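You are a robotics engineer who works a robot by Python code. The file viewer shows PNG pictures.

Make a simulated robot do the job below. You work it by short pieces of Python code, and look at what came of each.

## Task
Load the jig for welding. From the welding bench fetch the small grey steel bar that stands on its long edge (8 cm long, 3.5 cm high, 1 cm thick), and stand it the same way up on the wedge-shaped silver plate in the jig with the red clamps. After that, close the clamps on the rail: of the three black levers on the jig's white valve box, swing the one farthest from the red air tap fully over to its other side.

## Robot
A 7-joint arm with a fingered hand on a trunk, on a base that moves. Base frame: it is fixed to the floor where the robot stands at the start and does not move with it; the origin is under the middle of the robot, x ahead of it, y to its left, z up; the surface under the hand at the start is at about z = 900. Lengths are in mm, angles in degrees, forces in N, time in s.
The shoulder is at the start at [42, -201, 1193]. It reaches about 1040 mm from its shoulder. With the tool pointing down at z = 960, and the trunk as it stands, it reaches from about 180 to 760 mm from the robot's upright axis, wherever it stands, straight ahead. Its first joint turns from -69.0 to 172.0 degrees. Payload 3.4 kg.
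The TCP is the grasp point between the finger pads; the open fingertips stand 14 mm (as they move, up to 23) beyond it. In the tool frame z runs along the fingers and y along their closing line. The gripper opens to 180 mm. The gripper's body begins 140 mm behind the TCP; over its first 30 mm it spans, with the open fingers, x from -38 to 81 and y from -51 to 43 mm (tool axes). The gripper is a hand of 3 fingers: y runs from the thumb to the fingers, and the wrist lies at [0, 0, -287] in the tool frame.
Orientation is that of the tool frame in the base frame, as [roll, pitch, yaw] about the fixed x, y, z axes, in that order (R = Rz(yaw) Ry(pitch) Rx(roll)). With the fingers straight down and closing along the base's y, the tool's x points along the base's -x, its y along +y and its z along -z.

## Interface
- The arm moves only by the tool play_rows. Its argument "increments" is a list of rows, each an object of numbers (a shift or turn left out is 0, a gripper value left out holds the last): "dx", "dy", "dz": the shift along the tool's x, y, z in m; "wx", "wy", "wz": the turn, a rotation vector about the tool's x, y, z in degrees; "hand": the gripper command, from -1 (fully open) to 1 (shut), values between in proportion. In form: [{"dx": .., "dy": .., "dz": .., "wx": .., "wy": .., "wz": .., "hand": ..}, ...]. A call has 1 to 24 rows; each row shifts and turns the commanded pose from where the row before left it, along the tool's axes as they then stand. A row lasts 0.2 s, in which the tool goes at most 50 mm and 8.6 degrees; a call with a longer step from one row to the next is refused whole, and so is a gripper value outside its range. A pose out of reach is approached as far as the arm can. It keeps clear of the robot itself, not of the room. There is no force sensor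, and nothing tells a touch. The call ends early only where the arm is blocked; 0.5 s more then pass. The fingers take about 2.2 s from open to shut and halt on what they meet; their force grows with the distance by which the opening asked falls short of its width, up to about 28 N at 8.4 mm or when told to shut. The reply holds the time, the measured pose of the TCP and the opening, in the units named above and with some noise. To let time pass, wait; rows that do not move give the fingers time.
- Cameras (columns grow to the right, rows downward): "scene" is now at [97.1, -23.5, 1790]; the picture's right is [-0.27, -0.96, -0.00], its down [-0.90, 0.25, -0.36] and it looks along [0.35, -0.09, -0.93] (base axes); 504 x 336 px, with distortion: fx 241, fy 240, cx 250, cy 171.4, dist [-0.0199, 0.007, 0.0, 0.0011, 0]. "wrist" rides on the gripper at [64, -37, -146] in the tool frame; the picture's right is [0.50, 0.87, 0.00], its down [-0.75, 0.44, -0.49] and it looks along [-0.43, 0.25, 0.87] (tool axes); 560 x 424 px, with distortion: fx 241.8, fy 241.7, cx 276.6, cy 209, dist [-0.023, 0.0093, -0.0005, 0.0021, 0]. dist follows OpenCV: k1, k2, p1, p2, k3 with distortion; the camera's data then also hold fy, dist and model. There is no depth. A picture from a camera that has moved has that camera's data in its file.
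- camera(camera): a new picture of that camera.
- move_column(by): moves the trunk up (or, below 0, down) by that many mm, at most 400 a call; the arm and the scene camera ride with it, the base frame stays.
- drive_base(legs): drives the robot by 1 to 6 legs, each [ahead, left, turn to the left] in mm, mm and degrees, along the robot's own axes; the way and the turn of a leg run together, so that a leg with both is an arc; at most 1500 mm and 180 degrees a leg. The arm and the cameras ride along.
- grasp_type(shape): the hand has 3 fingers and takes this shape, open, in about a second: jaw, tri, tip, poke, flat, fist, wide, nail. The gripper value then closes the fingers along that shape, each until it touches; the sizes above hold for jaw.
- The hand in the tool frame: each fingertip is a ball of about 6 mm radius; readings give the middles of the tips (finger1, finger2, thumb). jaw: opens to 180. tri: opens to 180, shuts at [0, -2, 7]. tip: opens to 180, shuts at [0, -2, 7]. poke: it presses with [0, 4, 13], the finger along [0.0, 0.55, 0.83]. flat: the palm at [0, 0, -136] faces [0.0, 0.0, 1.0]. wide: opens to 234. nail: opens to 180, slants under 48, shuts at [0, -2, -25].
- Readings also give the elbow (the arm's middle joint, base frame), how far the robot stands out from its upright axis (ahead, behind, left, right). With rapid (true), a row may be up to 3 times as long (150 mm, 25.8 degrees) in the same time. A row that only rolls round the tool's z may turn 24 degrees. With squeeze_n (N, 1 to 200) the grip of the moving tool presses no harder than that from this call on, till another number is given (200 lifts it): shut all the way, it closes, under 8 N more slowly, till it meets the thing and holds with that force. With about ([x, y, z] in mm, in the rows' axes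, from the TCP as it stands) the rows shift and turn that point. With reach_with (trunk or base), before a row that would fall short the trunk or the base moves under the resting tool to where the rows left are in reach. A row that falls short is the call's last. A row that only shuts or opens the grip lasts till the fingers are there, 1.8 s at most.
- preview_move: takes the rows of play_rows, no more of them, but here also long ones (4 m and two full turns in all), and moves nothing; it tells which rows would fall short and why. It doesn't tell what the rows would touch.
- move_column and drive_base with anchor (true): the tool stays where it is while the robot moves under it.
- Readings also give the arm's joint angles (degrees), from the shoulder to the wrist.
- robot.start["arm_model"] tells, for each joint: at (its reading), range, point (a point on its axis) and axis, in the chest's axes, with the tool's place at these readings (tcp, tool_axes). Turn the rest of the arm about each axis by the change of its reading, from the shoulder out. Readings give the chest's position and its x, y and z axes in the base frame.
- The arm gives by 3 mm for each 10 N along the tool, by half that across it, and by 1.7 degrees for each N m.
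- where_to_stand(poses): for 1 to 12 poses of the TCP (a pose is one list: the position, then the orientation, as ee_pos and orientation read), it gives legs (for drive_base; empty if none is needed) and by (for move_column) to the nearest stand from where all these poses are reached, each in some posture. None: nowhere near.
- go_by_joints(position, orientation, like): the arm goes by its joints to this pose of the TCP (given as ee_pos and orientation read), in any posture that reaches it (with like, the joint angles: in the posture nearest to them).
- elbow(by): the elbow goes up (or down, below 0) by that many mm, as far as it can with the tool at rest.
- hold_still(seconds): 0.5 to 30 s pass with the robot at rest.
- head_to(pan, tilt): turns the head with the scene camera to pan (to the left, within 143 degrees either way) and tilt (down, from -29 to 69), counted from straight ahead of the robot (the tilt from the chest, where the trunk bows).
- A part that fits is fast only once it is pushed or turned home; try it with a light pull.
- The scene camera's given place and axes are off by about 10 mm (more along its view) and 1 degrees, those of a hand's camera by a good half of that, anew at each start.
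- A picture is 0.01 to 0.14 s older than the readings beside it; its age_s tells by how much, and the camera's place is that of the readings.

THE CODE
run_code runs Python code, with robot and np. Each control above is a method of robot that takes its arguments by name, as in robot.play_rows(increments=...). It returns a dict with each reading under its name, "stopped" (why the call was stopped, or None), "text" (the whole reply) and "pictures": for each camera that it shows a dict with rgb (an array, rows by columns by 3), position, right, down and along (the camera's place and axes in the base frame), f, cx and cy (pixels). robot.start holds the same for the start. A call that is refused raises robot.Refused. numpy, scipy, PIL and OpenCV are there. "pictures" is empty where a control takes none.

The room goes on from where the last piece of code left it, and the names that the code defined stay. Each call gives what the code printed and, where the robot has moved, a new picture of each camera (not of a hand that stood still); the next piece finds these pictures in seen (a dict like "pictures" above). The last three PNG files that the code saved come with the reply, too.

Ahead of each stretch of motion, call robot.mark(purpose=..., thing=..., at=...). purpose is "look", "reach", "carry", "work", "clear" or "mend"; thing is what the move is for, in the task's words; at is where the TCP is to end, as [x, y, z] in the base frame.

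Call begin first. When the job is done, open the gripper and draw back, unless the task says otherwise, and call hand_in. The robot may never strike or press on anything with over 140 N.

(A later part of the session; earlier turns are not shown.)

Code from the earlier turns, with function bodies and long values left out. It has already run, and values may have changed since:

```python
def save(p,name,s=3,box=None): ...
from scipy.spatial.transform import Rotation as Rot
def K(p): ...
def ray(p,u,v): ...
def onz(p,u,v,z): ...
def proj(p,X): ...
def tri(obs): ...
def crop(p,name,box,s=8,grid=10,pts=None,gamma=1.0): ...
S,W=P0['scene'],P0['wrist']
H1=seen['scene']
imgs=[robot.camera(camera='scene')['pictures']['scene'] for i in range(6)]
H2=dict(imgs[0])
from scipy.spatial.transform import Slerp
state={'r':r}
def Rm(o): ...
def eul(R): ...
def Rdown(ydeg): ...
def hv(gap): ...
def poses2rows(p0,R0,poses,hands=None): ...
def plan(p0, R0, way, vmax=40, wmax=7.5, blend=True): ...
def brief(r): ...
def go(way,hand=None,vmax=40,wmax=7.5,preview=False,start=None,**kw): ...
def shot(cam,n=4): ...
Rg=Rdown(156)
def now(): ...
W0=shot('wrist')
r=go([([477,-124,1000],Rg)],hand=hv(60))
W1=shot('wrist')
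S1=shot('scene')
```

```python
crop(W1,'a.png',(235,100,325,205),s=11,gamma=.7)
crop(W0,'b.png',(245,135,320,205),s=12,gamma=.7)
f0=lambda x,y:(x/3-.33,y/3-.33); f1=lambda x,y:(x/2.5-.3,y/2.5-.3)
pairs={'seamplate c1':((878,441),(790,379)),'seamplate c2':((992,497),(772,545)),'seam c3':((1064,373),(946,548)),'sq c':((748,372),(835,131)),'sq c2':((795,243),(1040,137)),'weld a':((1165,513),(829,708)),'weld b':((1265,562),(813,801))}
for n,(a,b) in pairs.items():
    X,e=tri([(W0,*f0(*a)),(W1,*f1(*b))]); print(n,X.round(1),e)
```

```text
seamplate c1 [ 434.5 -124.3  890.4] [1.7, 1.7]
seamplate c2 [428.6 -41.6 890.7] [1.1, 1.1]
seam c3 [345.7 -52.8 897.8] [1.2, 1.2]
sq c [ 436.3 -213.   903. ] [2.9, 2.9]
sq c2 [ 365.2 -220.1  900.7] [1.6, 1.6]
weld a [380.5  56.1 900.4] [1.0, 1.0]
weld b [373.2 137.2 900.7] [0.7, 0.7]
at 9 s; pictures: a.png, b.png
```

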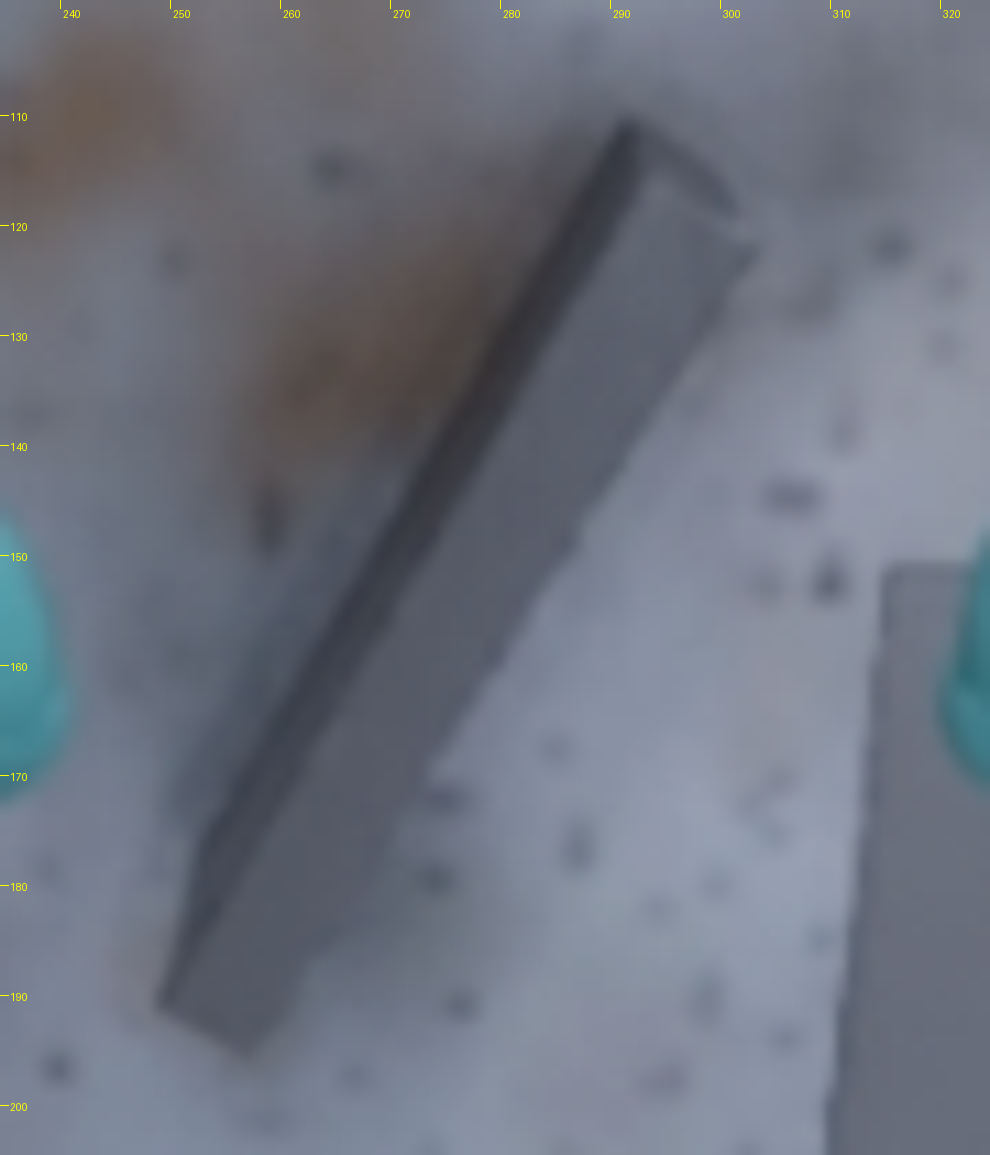

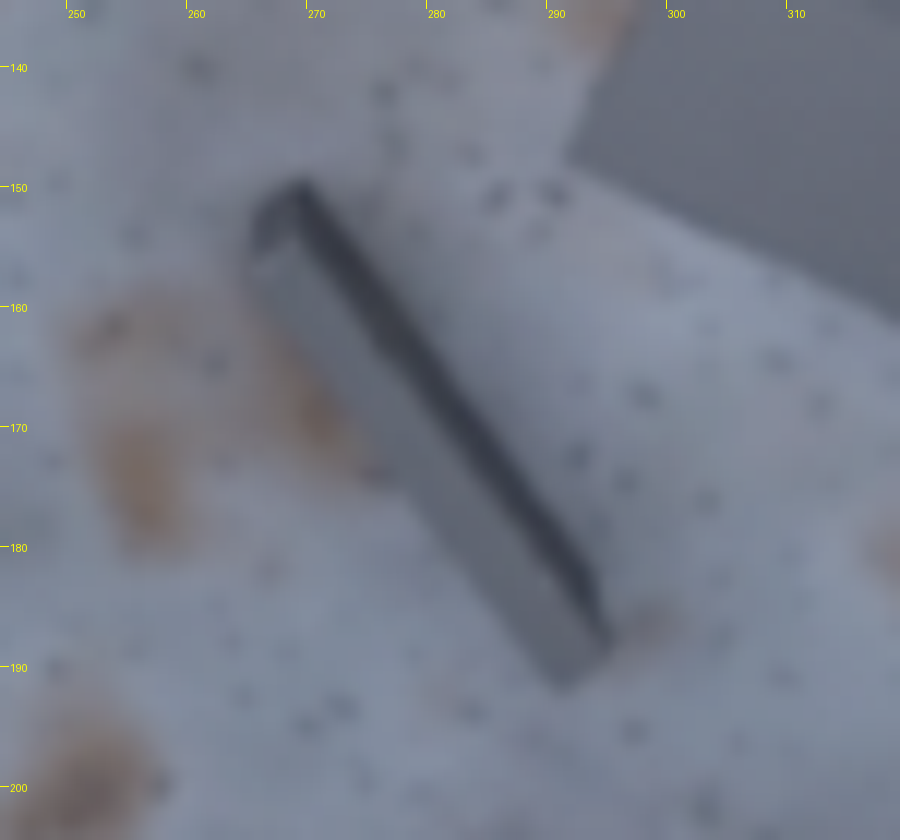

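```python
from scipy.optimize import least_squares
def barpts(x,loc):
    a=np.radians(x[3]); u=np.array([np.cos(a),np.sin(a),0]); n=np.array([-u[1],u[0],0])
    return np.array([x[:3]+u*l[0]*40+n*l[1]*5+np.array([0,0,35*l[2]]) for l in loc])
loc=[(-1,-1,1),(-1,1,1),(1,1,1),(1,-1,1),(-1,-1,0),(1,-1,0)]
px=np.array([(293.3,114.8),(303.8,121.7),(257,195.8),(248.5,191),(291.5,110),(252.5,176.5)])
s=least_squares(lambda x:(proj(W1,barpts(x,loc))-px).ravel(),[477,-124,900,66]); print(s.x,s.fun.round(1))
loc0=[(1,1,1),(1,-1,1),(-1,1,0),(1,1,0),(-1,-1,1)]
px0=np.array([(295.5,188.3),(291.3,192.2),(270,149),(294.3,182),(264.8,157.5)])
s0=least_squares(lambda x:(proj(W0,barpts(x,loc0))-px0).ravel(),[477,-124,900,66]); print(s0.x,s0.fun.round(1))
s2=least_squares(lambda x:np.r_[(proj(W1,barpts(x,loc))-px).ravel(),(proj(W0,barpts(x,loc0))-px0).ravel()],[477,-124,900,66]); print(s2.x,s2.fun.round(1))
p,R=now()
tips=p+R.apply(np.array(state['r']['fingertips']))
print(proj(W1,tips))
crop(W1,'a.png',(180,120,390,290),s=6,pts=proj(W1,tips))
```

```text
[ 478.86966665 -127.78414984  901.44198489   64.99307165] [ 0.3  0.3 -0.2 -0.1  0.5 -0.3 -0.1 -0.3 -0.  -0.3 -0.6  0.7]
[ 478.54883425 -122.4659607   895.05363347   65.86703521] [ 0.1  0.7 -0.2 -0.3 -0.  -0.2  0.  -0.5  0.1  0.3]
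[ 478.52311199 -126.17735299  897.80914023   65.29521255] [-0.1  1.6 -0.6  1.   1.3 -0.3  0.8 -0.2 -0.3  0.9  0.1  0.9 -1.7  0.5
 -2.  -0.5 -1.6 -0.9 -1.7 -0.7 -1.7 -0.4]
[[324.01394174 165.84347331]
 [276.56119046 233.64853206]
 [229.96097046 167.08020981]]
at 9 s; pictures: a.png
```

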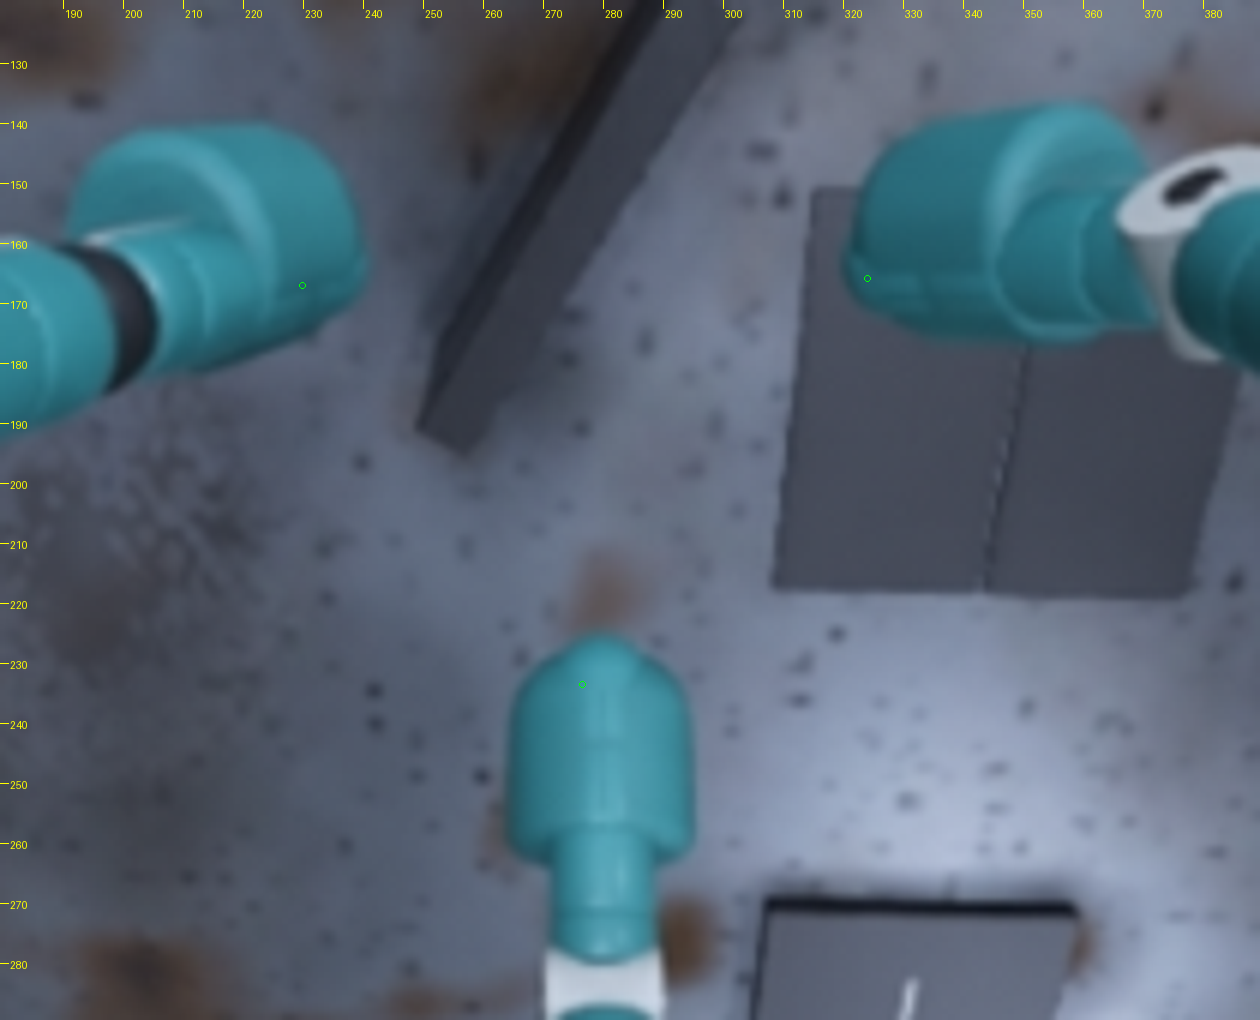

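```python
Rg=Rdown(155.2)
robot.mark(purpose="reach",thing="steel bar",at=[481,-127,930])
r=go([([481,-127,975],Rg),([481,-127,930],Rg)],hand=hv(40),vmax=25)
W2=shot('wrist'); crop(W2,'a.png',(180,110,390,290),s=6,gamma=.8)
p,R=now()
print(proj(W2,barpts(np.array([479,-127.5,901,65]),loc)))
```

```text
{'stopped': None, 'clock': 10.9, 'ee_pos': [480.3, -128.8, 930.0], 'orientation': [179.9, -0.2, -114.6], 'finger_gap': 39.7, 'fingertips': [[22.8, 14.0, 6.6], [-22.4, 13.0, 7.2], [-0.2, -25.7, 6.7]], 'joint angles': [-49.4, 144.3, 45.6, 107.0, -65.9, 64.0, 78.8], 'elbow': [318.4, -407.8, 1364.6], 'robot x, y, heading': [2.7, 1.6, 0.0], 'stands out': [592.0, 257.0, 239.0, 497.0], 'trunk travel left (down, up)': [-300.0, 242.0]}
[[305.72491726 147.44672557]
 [319.71744729 155.86124463]
 [256.526497   247.9298544 ]
 [244.33807926 242.44422953]
 [300.28089743 134.27707804]
 [248.86382978 217.31943571]]
at 11 s; pictures: scene, wrist, a.png
```

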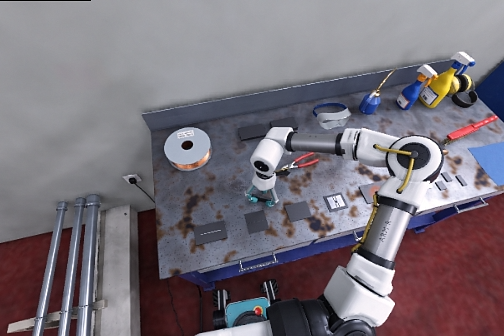

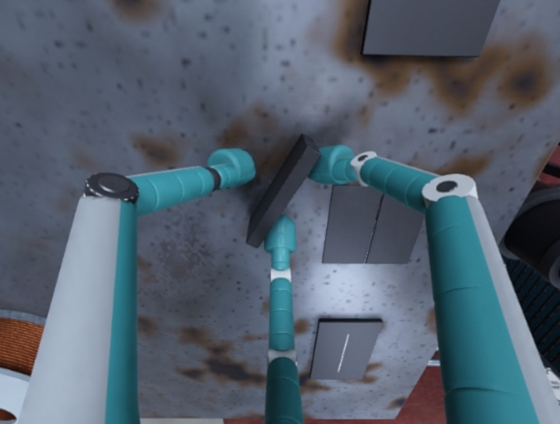

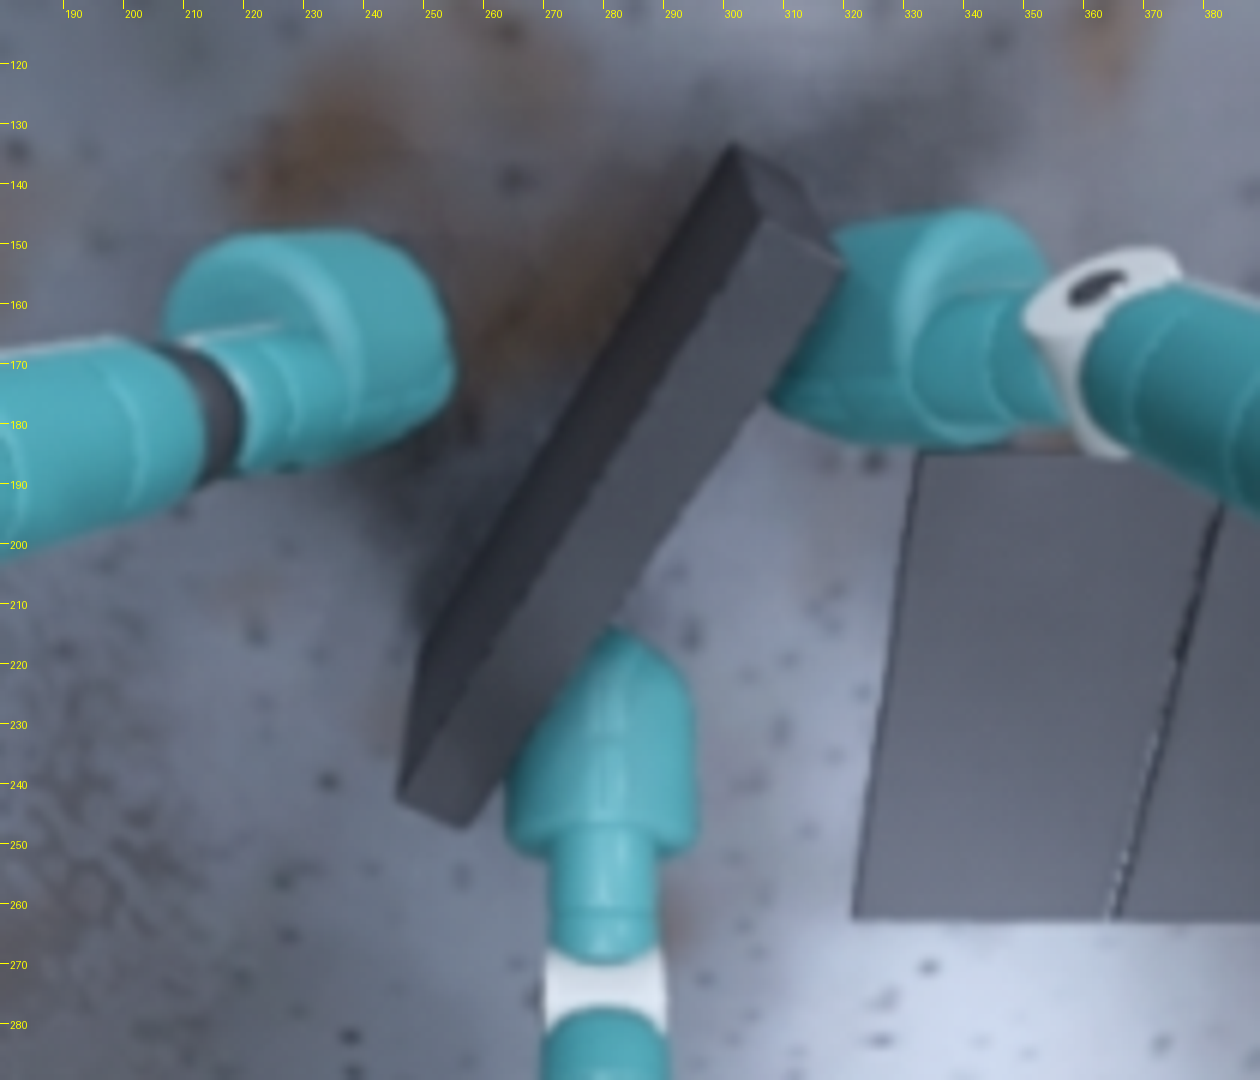

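```python
px2=np.array([(306.8,145.8),(320.3,153.7),(257,247.8),(245.3,242.7),(301.5,133),(249.5,218)])
s=least_squares(lambda x:(proj(W2,barpts(x,loc))+[3.5,0]-px2).ravel(),[477,-124,900,66]); print(s.x,s.fun.round(1))
p,R=now(); c=R.inv().apply(s.x[:3]-p); print('bar base in tool',c)
dy=float(np.clip(c[1]+3.5,0,5))/1000
r=robot.play_rows(increments=[dict(dy=dy,hand=hv(28)),dict(hand=hv(20)),dict(hand=1.0)]); state['r']=r; brief(r)
W3=shot('wrist'); crop(W3,'a.png',(180,110,390,290),s=6,gamma=.8)
```

```text
[ 481.00732332 -128.85393425  903.18649685   65.17019522] [-0.4 -0.1  0.4  0.6  0.3  0.4 -0.4 -0.  -0.2 -0.3  0.4 -0.8]
bar base in tool [-0.33900124 -0.71237127 26.81128068]
{'stopped': None, 'clock': 12.3, 'ee_pos': [480.2, -126.5, 930.6], 'orientation': [179.9, -0.1, -114.6], 'finger_gap': 19.0, 'fingertips': [[4.2, 5.8, 3.9], [-2.9, 6.2, 3.5], [0.5, -10.3, 3.6]], 'joint angles': [-49.4, 144.4, 45.5, 107.3, -66.0, 63.8, 79.1], 'elbow': [319.0, -407.3, 1366.3], 'robot x, y, heading': [2.7, 1.6, 0.0], 'stands out': [591.0, 257.0, 239.0, 496.0], 'trunk travel left (down, up)': [-300.0, 242.0]}
at 12 s; pictures: scene, wrist, a.png
```

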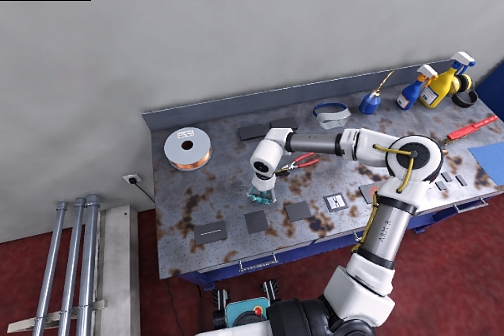

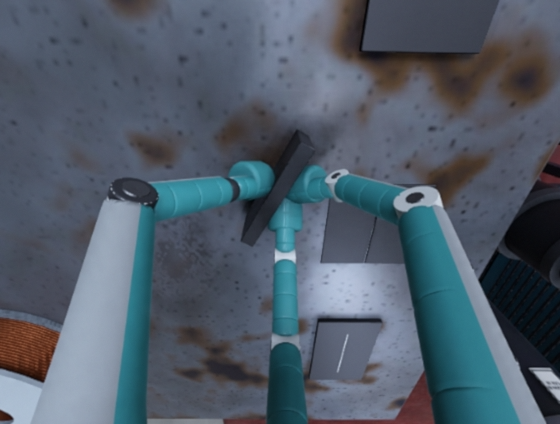

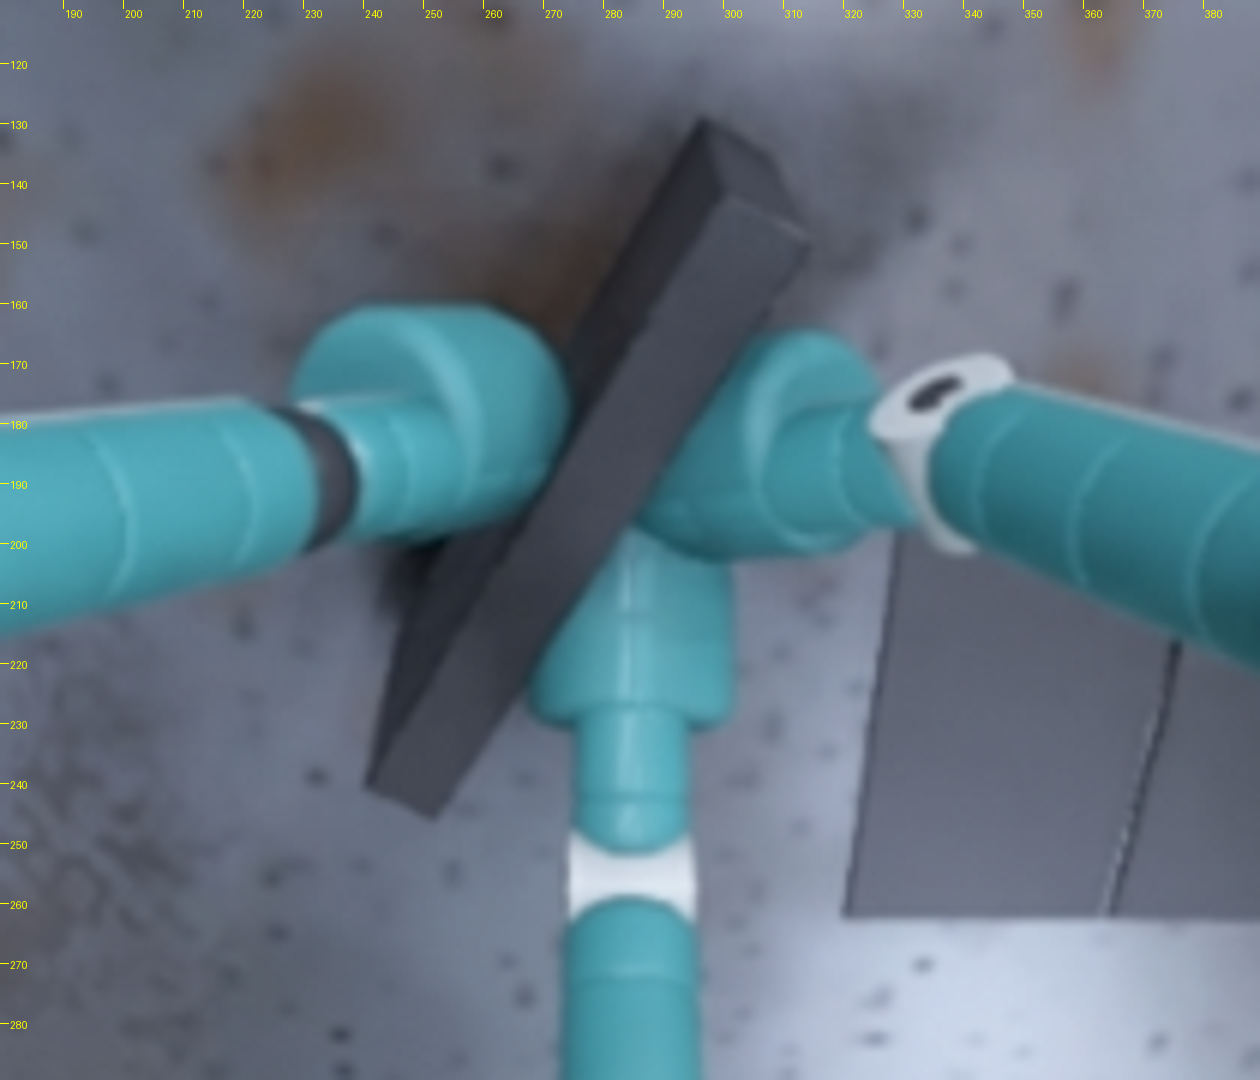

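```python
robot.mark(purpose="carry",thing="steel bar",at=[390,-170,1190])
p,R=now()
r=go([([p[0],p[1],990],Rg),([390,-170,1190],Rdown(140))],vmax=35)
W4=shot('wrist'); crop(W4,'a.png',(180,110,390,290),s=6,gamma=.8)
for n,q in dict(boxFR=(249.5,166.5),boxFL=(222,158.5),boxBL=(239.5,146),plate=(300,133),wedge=(330,90)).items():
    print(n,[onz(H2,*q,z).round().tolist() for z in (700,800,900,1000,1100)])
```

```text
{'stopped': None, 'clock': 14.8, 'ee_pos': [387.8, -171.2, 1188.2], 'orientation': [180.0, 0.1, -130.2], 'finger_gap': 18.9, 'fingertips': [[4.2, 5.8, 3.9], [-2.9, 6.2, 3.5], [0.5, -10.3, 3.6]], 'joint angles': [-21.3, 134.3, 52.3, 108.5, -47.7, 92.1, 88.8], 'elbow': [184.6, -457.8, 1442.2], 'robot x, y, heading': [2.7, 1.6, 0.0], 'stands out': [486.0, 257.0, 239.0, 550.0], 'trunk travel left (down, up)': [-300.0, 242.0]}
boxFR [[-1392.0, -1088.0, 700.0], [-1274.0, -999.0, 800.0], [-1155.0, -909.0, 900.0], [-1037.0, -819.0, 1000.0], [-918.0, -730.0, 1100.0]]
boxFL [[-1345.0, -1360.0, 700.0], [-1231.0, -1246.0, 800.0], [-1117.0, -1133.0, 900.0], [-1002.0, -1019.0, 1000.0], [-888.0, -906.0, 1100.0]]
boxBL [[-1617.0, -1380.0, 700.0], [-1479.0, -1265.0, 800.0], [-1341.0, -1150.0, 900.0], [-1203.0, -1035.0, 1000.0], [-1064.0, -920.0, 1100.0]]
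plate [[-2232.0, -1049.0, 700.0], [-2040.0, -963.0, 800.0], [-1848.0, -877.0, 900.0], [-1655.0, -791.0, 1000.0], [-1463.0, -705.0, 1100.0]]
wedge [[-3938.0, -1399.0, 700.0], [-3596.0, -1282.0, 800.0], [-3254.0, -1165.0, 900.0], [-2912.0, -1048.0, 1000.0], [-2570.0, -932.0, 1100.0]]
at 15 s; pictures: scene, wrist, a.png
```

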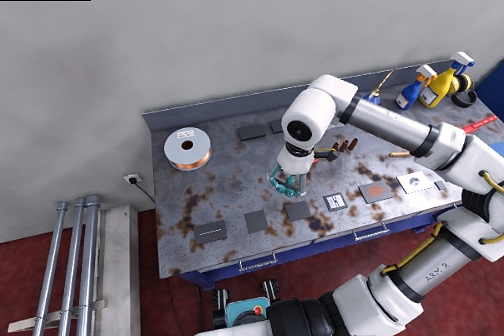

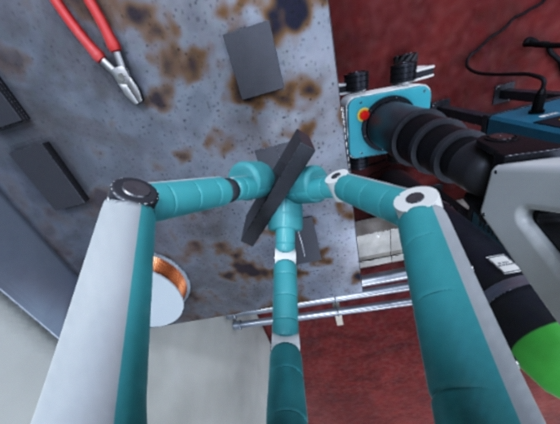

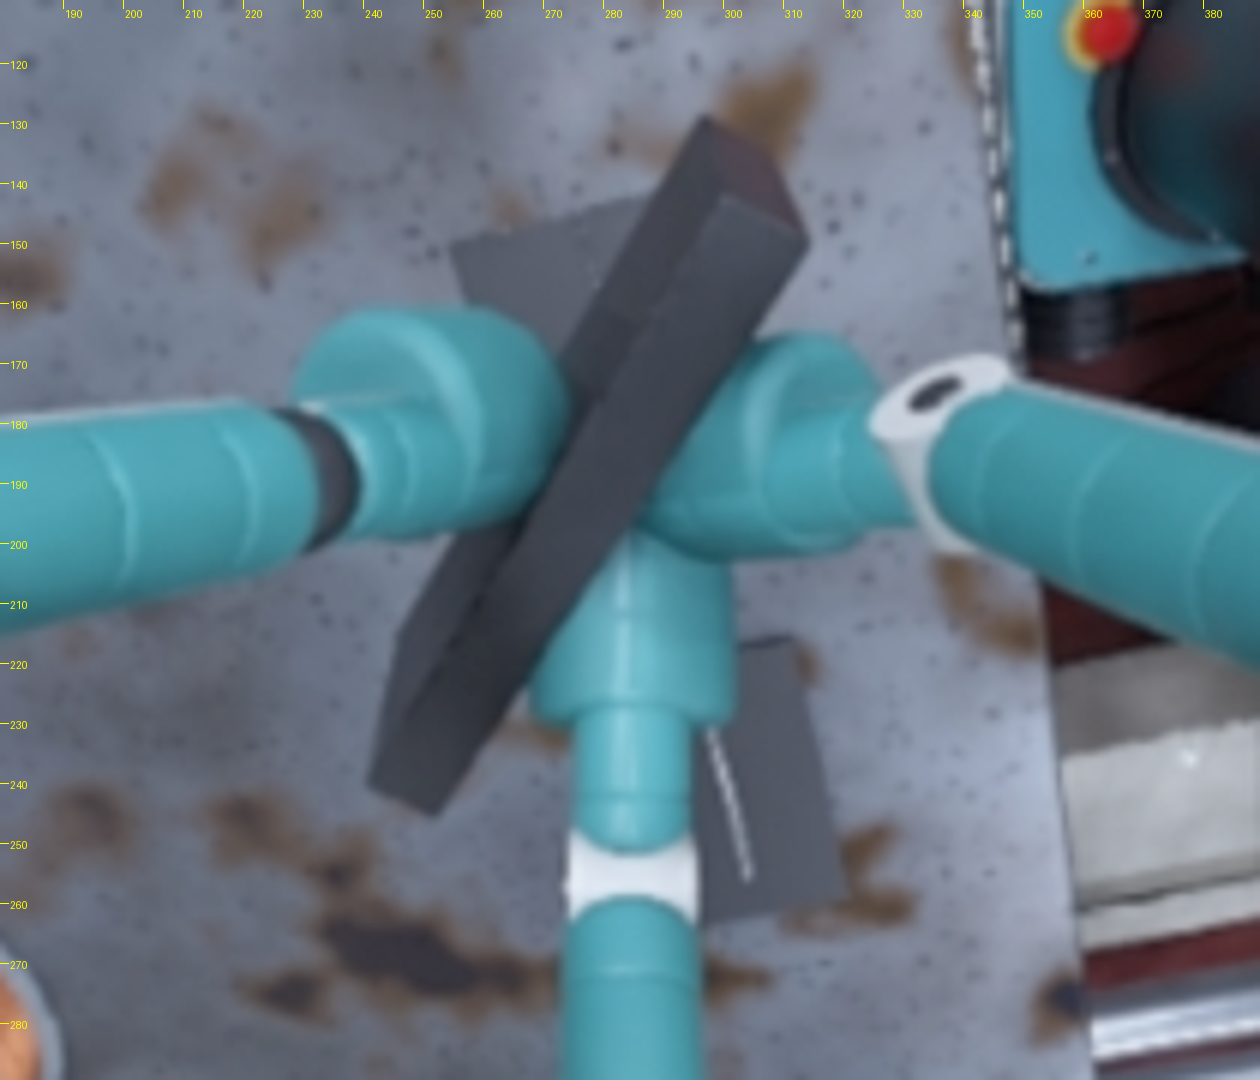

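```python
save(W4,'a.png',5,box=(330,0,560,220))
print('bench edge',[onz(S1,u/3,v/3,900).round() for u,v in[(480,836),(940,722),(1500,570)]])
for q in [(470,70),(495,95),(525,42),(490,130),(540,105),(550,135)]:
    print(q,[onz(W4,*q,z).round().tolist() for z in (0,400,700)])
for q in [(1108,882),(1060,1000),(1330,1000),(1045,980)]:
    print(q,[onz(H2,q[0]/3,q[1]/3,z).round().tolist() for z in (0,400,700)])
print('wheels',[onz(S,u/3,v/3,80).round() for u,v in[(660,745),(800,705)]])
```

```text
bench edge [array([255., 273., 900.]), array([ 288., -285.,  900.]), array([  350., -1110.,   900.])]
(470, 70) [[-541.0, -95.0, 0.0], [-266.0, -139.0, 400.0], [-61.0, -172.0, 700.0]]
(495, 95) [[-688.0, 42.0, 0.0], [-370.0, -43.0, 400.0], [-131.0, -107.0, 700.0]]
(525, 42) [[-763.0, -167.0, 0.0], [-422.0, -190.0, 400.0], [-166.0, -207.0, 700.0]]
(490, 130) [[-707.0, 219.0, 0.0], [-383.0, 81.0, 400.0], [-139.0, -23.0, 700.0]]
(540, 105) [[-926.0, 132.0, 0.0], [-536.0, 20.0, 400.0], [-244.0, -64.0, 700.0]]
(550, 135) [[-1033.0, 304.0, 0.0], [-611.0, 140.0, 400.0], [-295.0, 18.0, 700.0]]
(1108, 882) [[-1374.0, 91.0, 0.0], [-1084.0, 57.0, 400.0], [-867.0, 31.0, 700.0]]
(1060, 1000) [[-1024.0, 81.0, 0.0], [-811.0, 48.0, 400.0], [-650.0, 24.0, 700.0]]
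(1330, 1000) [[-1395.0, 573.0, 0.0], [-1101.0, 434.0, 400.0], [-880.0, 329.0, 700.0]]
(1045, 980) [[-1045.0, 39.0, 0.0], [-827.0, 16.0, 400.0], [-663.0, -1.0, 700.0]]
wheels [array([246., 153.,  80.]), array([ 247., -178.,   80.])]
at 15 s; pictures: a.png
```

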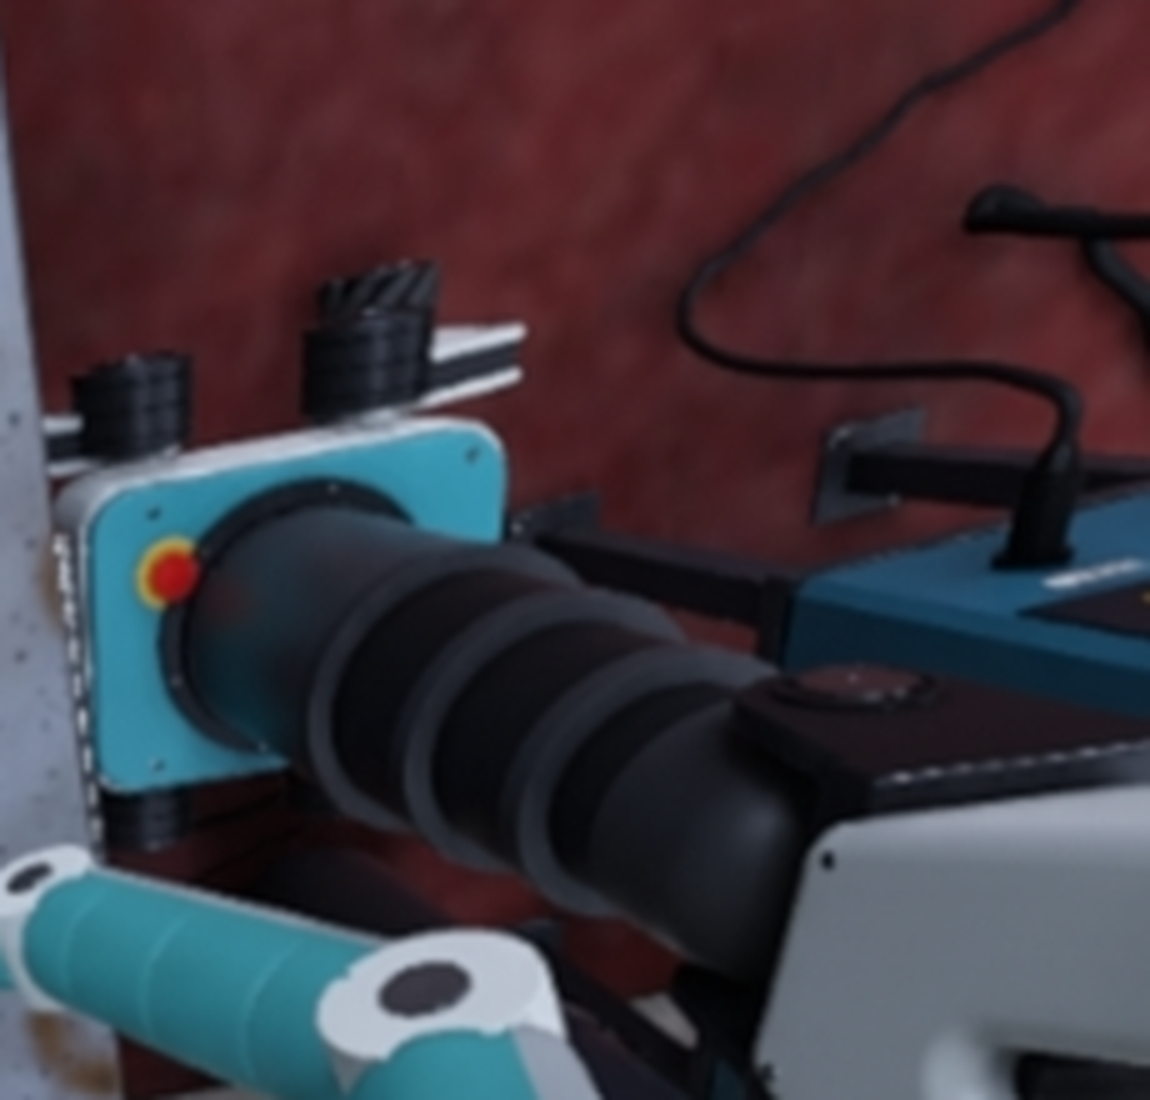

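```python
crop(H2,'a.png',(270,270,420,336),s=7,gamma=.7)
print(tri([(W4,524,42),(H2,311,335)]))
print([onz(W4,*q,0).round() for q in [(440,104),(433,103),(448,98),(495,85),(513,82)]])
for z in(0,200,400,600): print(z,onz(W4,524,42,z).round(),proj(H2,onz(W4,524,42,z)).round(),proj(S,onz(W4,524,42,z)).round())
```

```text
(array([-929.88334728, -155.30608753, -202.72968205]), [1.5, 1.5])
[array([-421.,   38.,    0.]), array([-385.,   27.,    0.]), array([-457.,   16.,    0.]), array([-676.,   -6.,    0.]), array([-759.,   -4.,    0.])]
0 [-758. -168.    0.] [[302. 344.]] [[314. 407.]]
200 [-588. -179.  200.] [[291. 356.]] [[314. 388.]]
400 [-419. -190.  400.] [[276. 373.]] [[314. 365.]]
600 [-249. -201.  600.] [[254. 398.]] [[314. 336.]]
at 15 s; pictures: a.png
```

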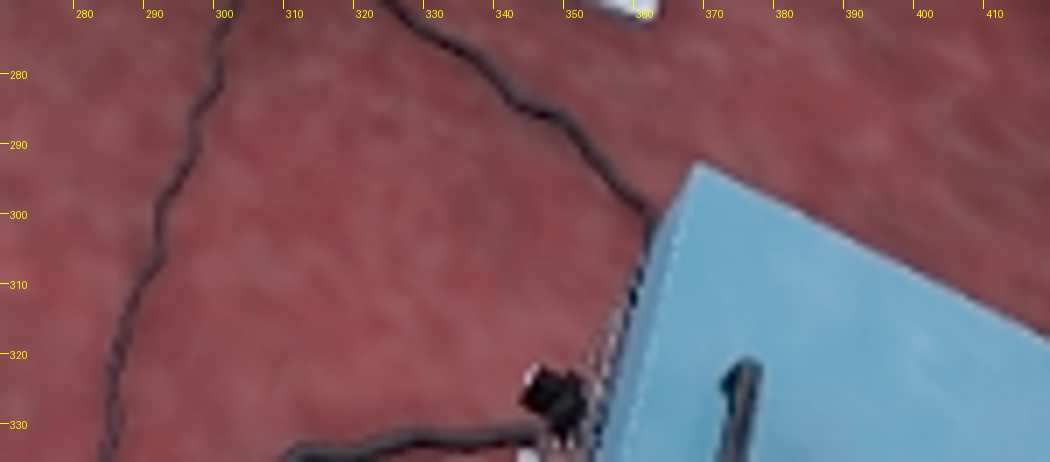

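```python
robot.mark(purpose="carry",thing="steel bar",at=[-1140,-730,1190])
robot.head_to(pan=0,tilt=42)
r=robot.drive_base(legs=[[-120,-560,0],[47,-377,-90],[385,-275,-90]]); state['r']=r; brief(r)
S2=shot('scene'); W5=shot('wrist'); save(S2,'a.png'); save(W5,'b.png',2.5)
```

```text
{'stopped': None, 'clock': 27.0, 'ee_pos': [-1157.2, -737.1, 1188.5], 'orientation': [179.8, 0.1, 51.6], 'finger_gap': 18.4, 'fingertips': [[3.4, 6.2, 3.4], [-2.9, 6.2, 3.5], [-0.3, -10.0, 3.2]], 'joint angles': [-21.4, 134.3, 52.3, 108.4, -47.5, 92.0, 88.8], 'elbow': [-960.2, -443.2, 1443.2], 'robot x, y, heading': [-766.5, -895.0, -178.4], 'stands out': [488.0, 278.0, 253.0, 550.0], 'trunk travel left (down, up)': [-300.0, 243.0]}
at 27 s; pictures: scene, wrist, a.png, b.png
```

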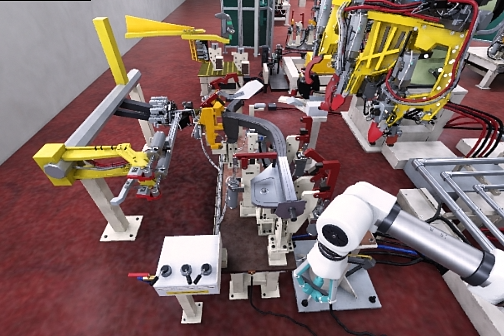

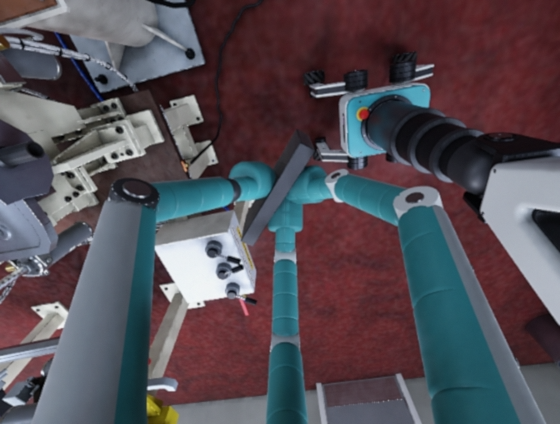

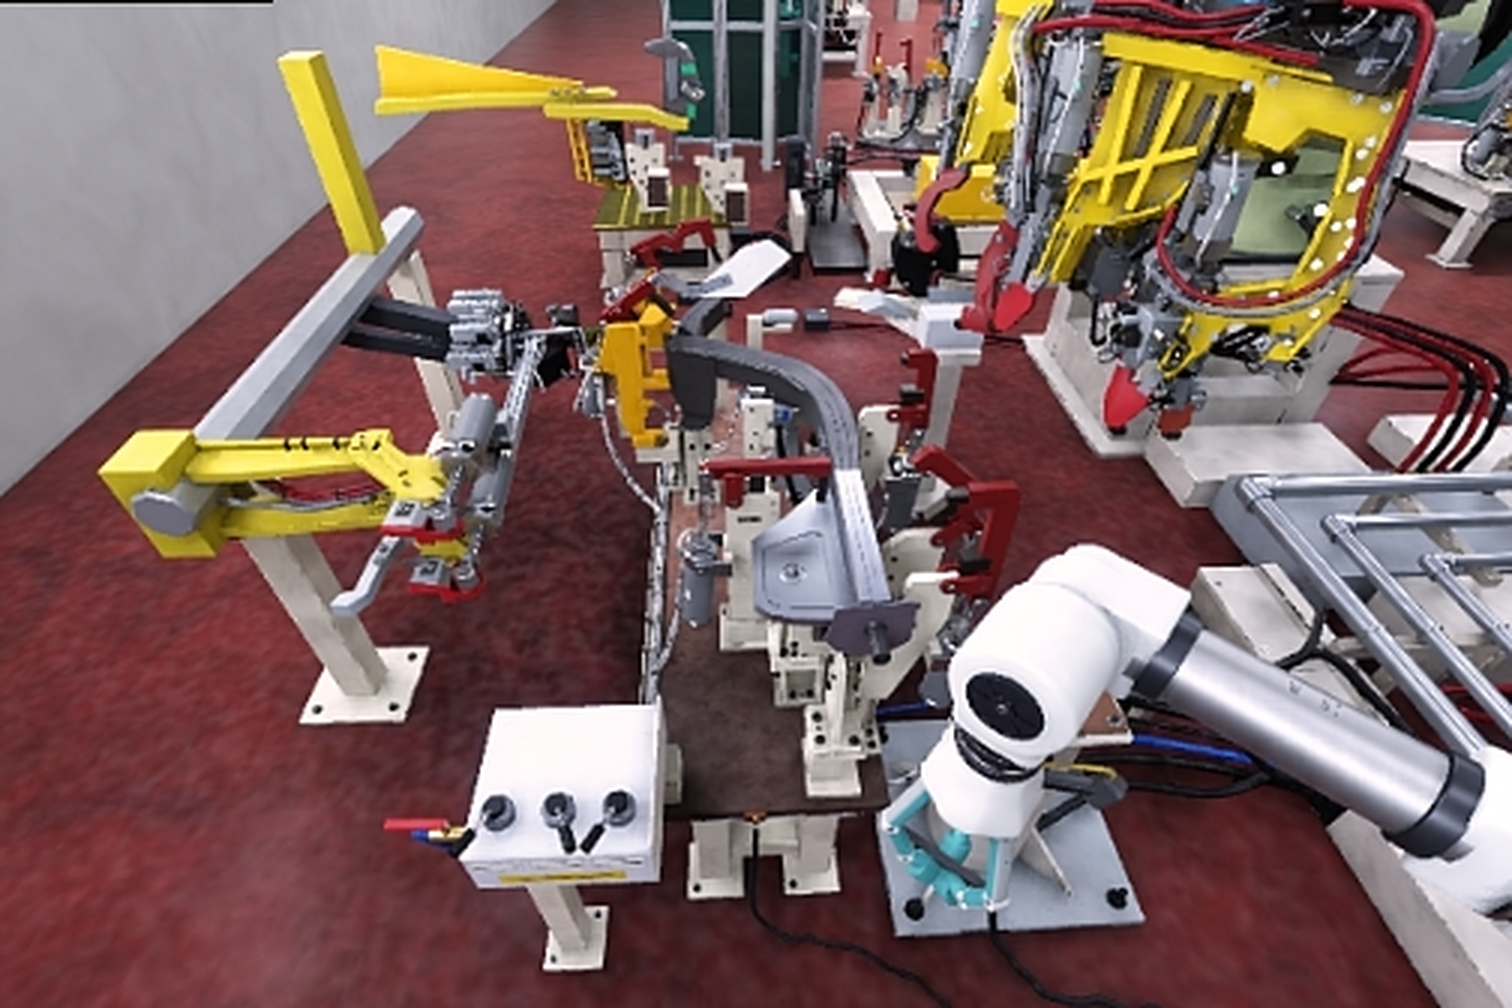

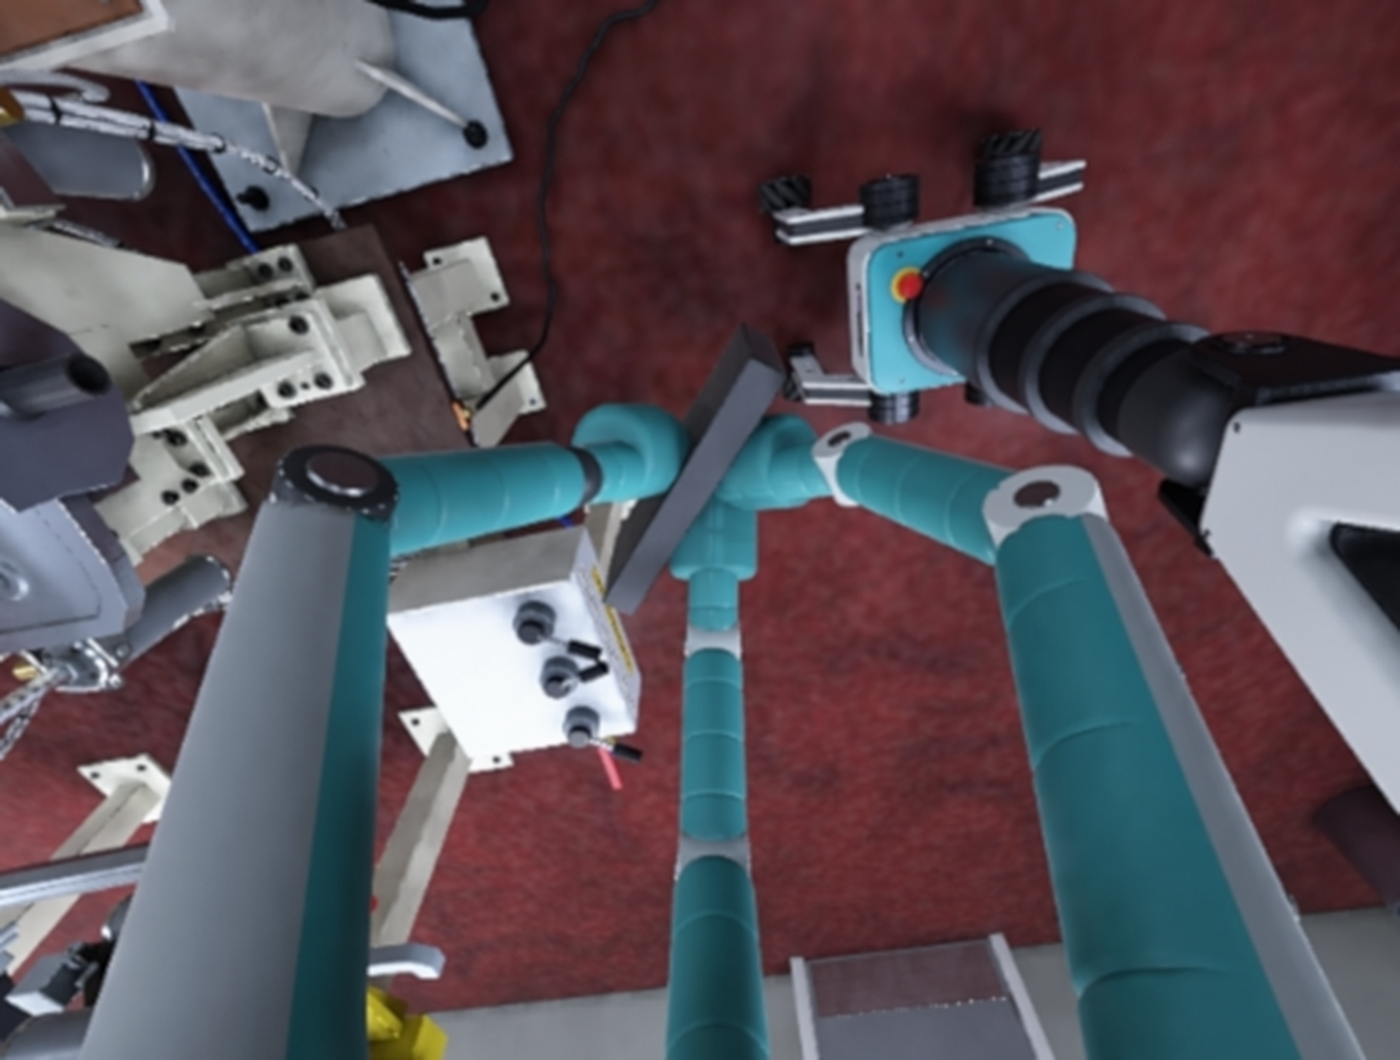

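```python
S2=shot('scene',8); W5=shot('wrist',8)
crop(S2,'a.png',(225,135,345,235),s=11,gamma=.9)
crop(S2,'b.png',(120,225,230,305),s=12,gamma=.9)
crop(W5,'c.png',(145,200,270,325),s=10,gamma=.9)
```

```text
at 27 s; pictures: a.png, b.png, c.png
```

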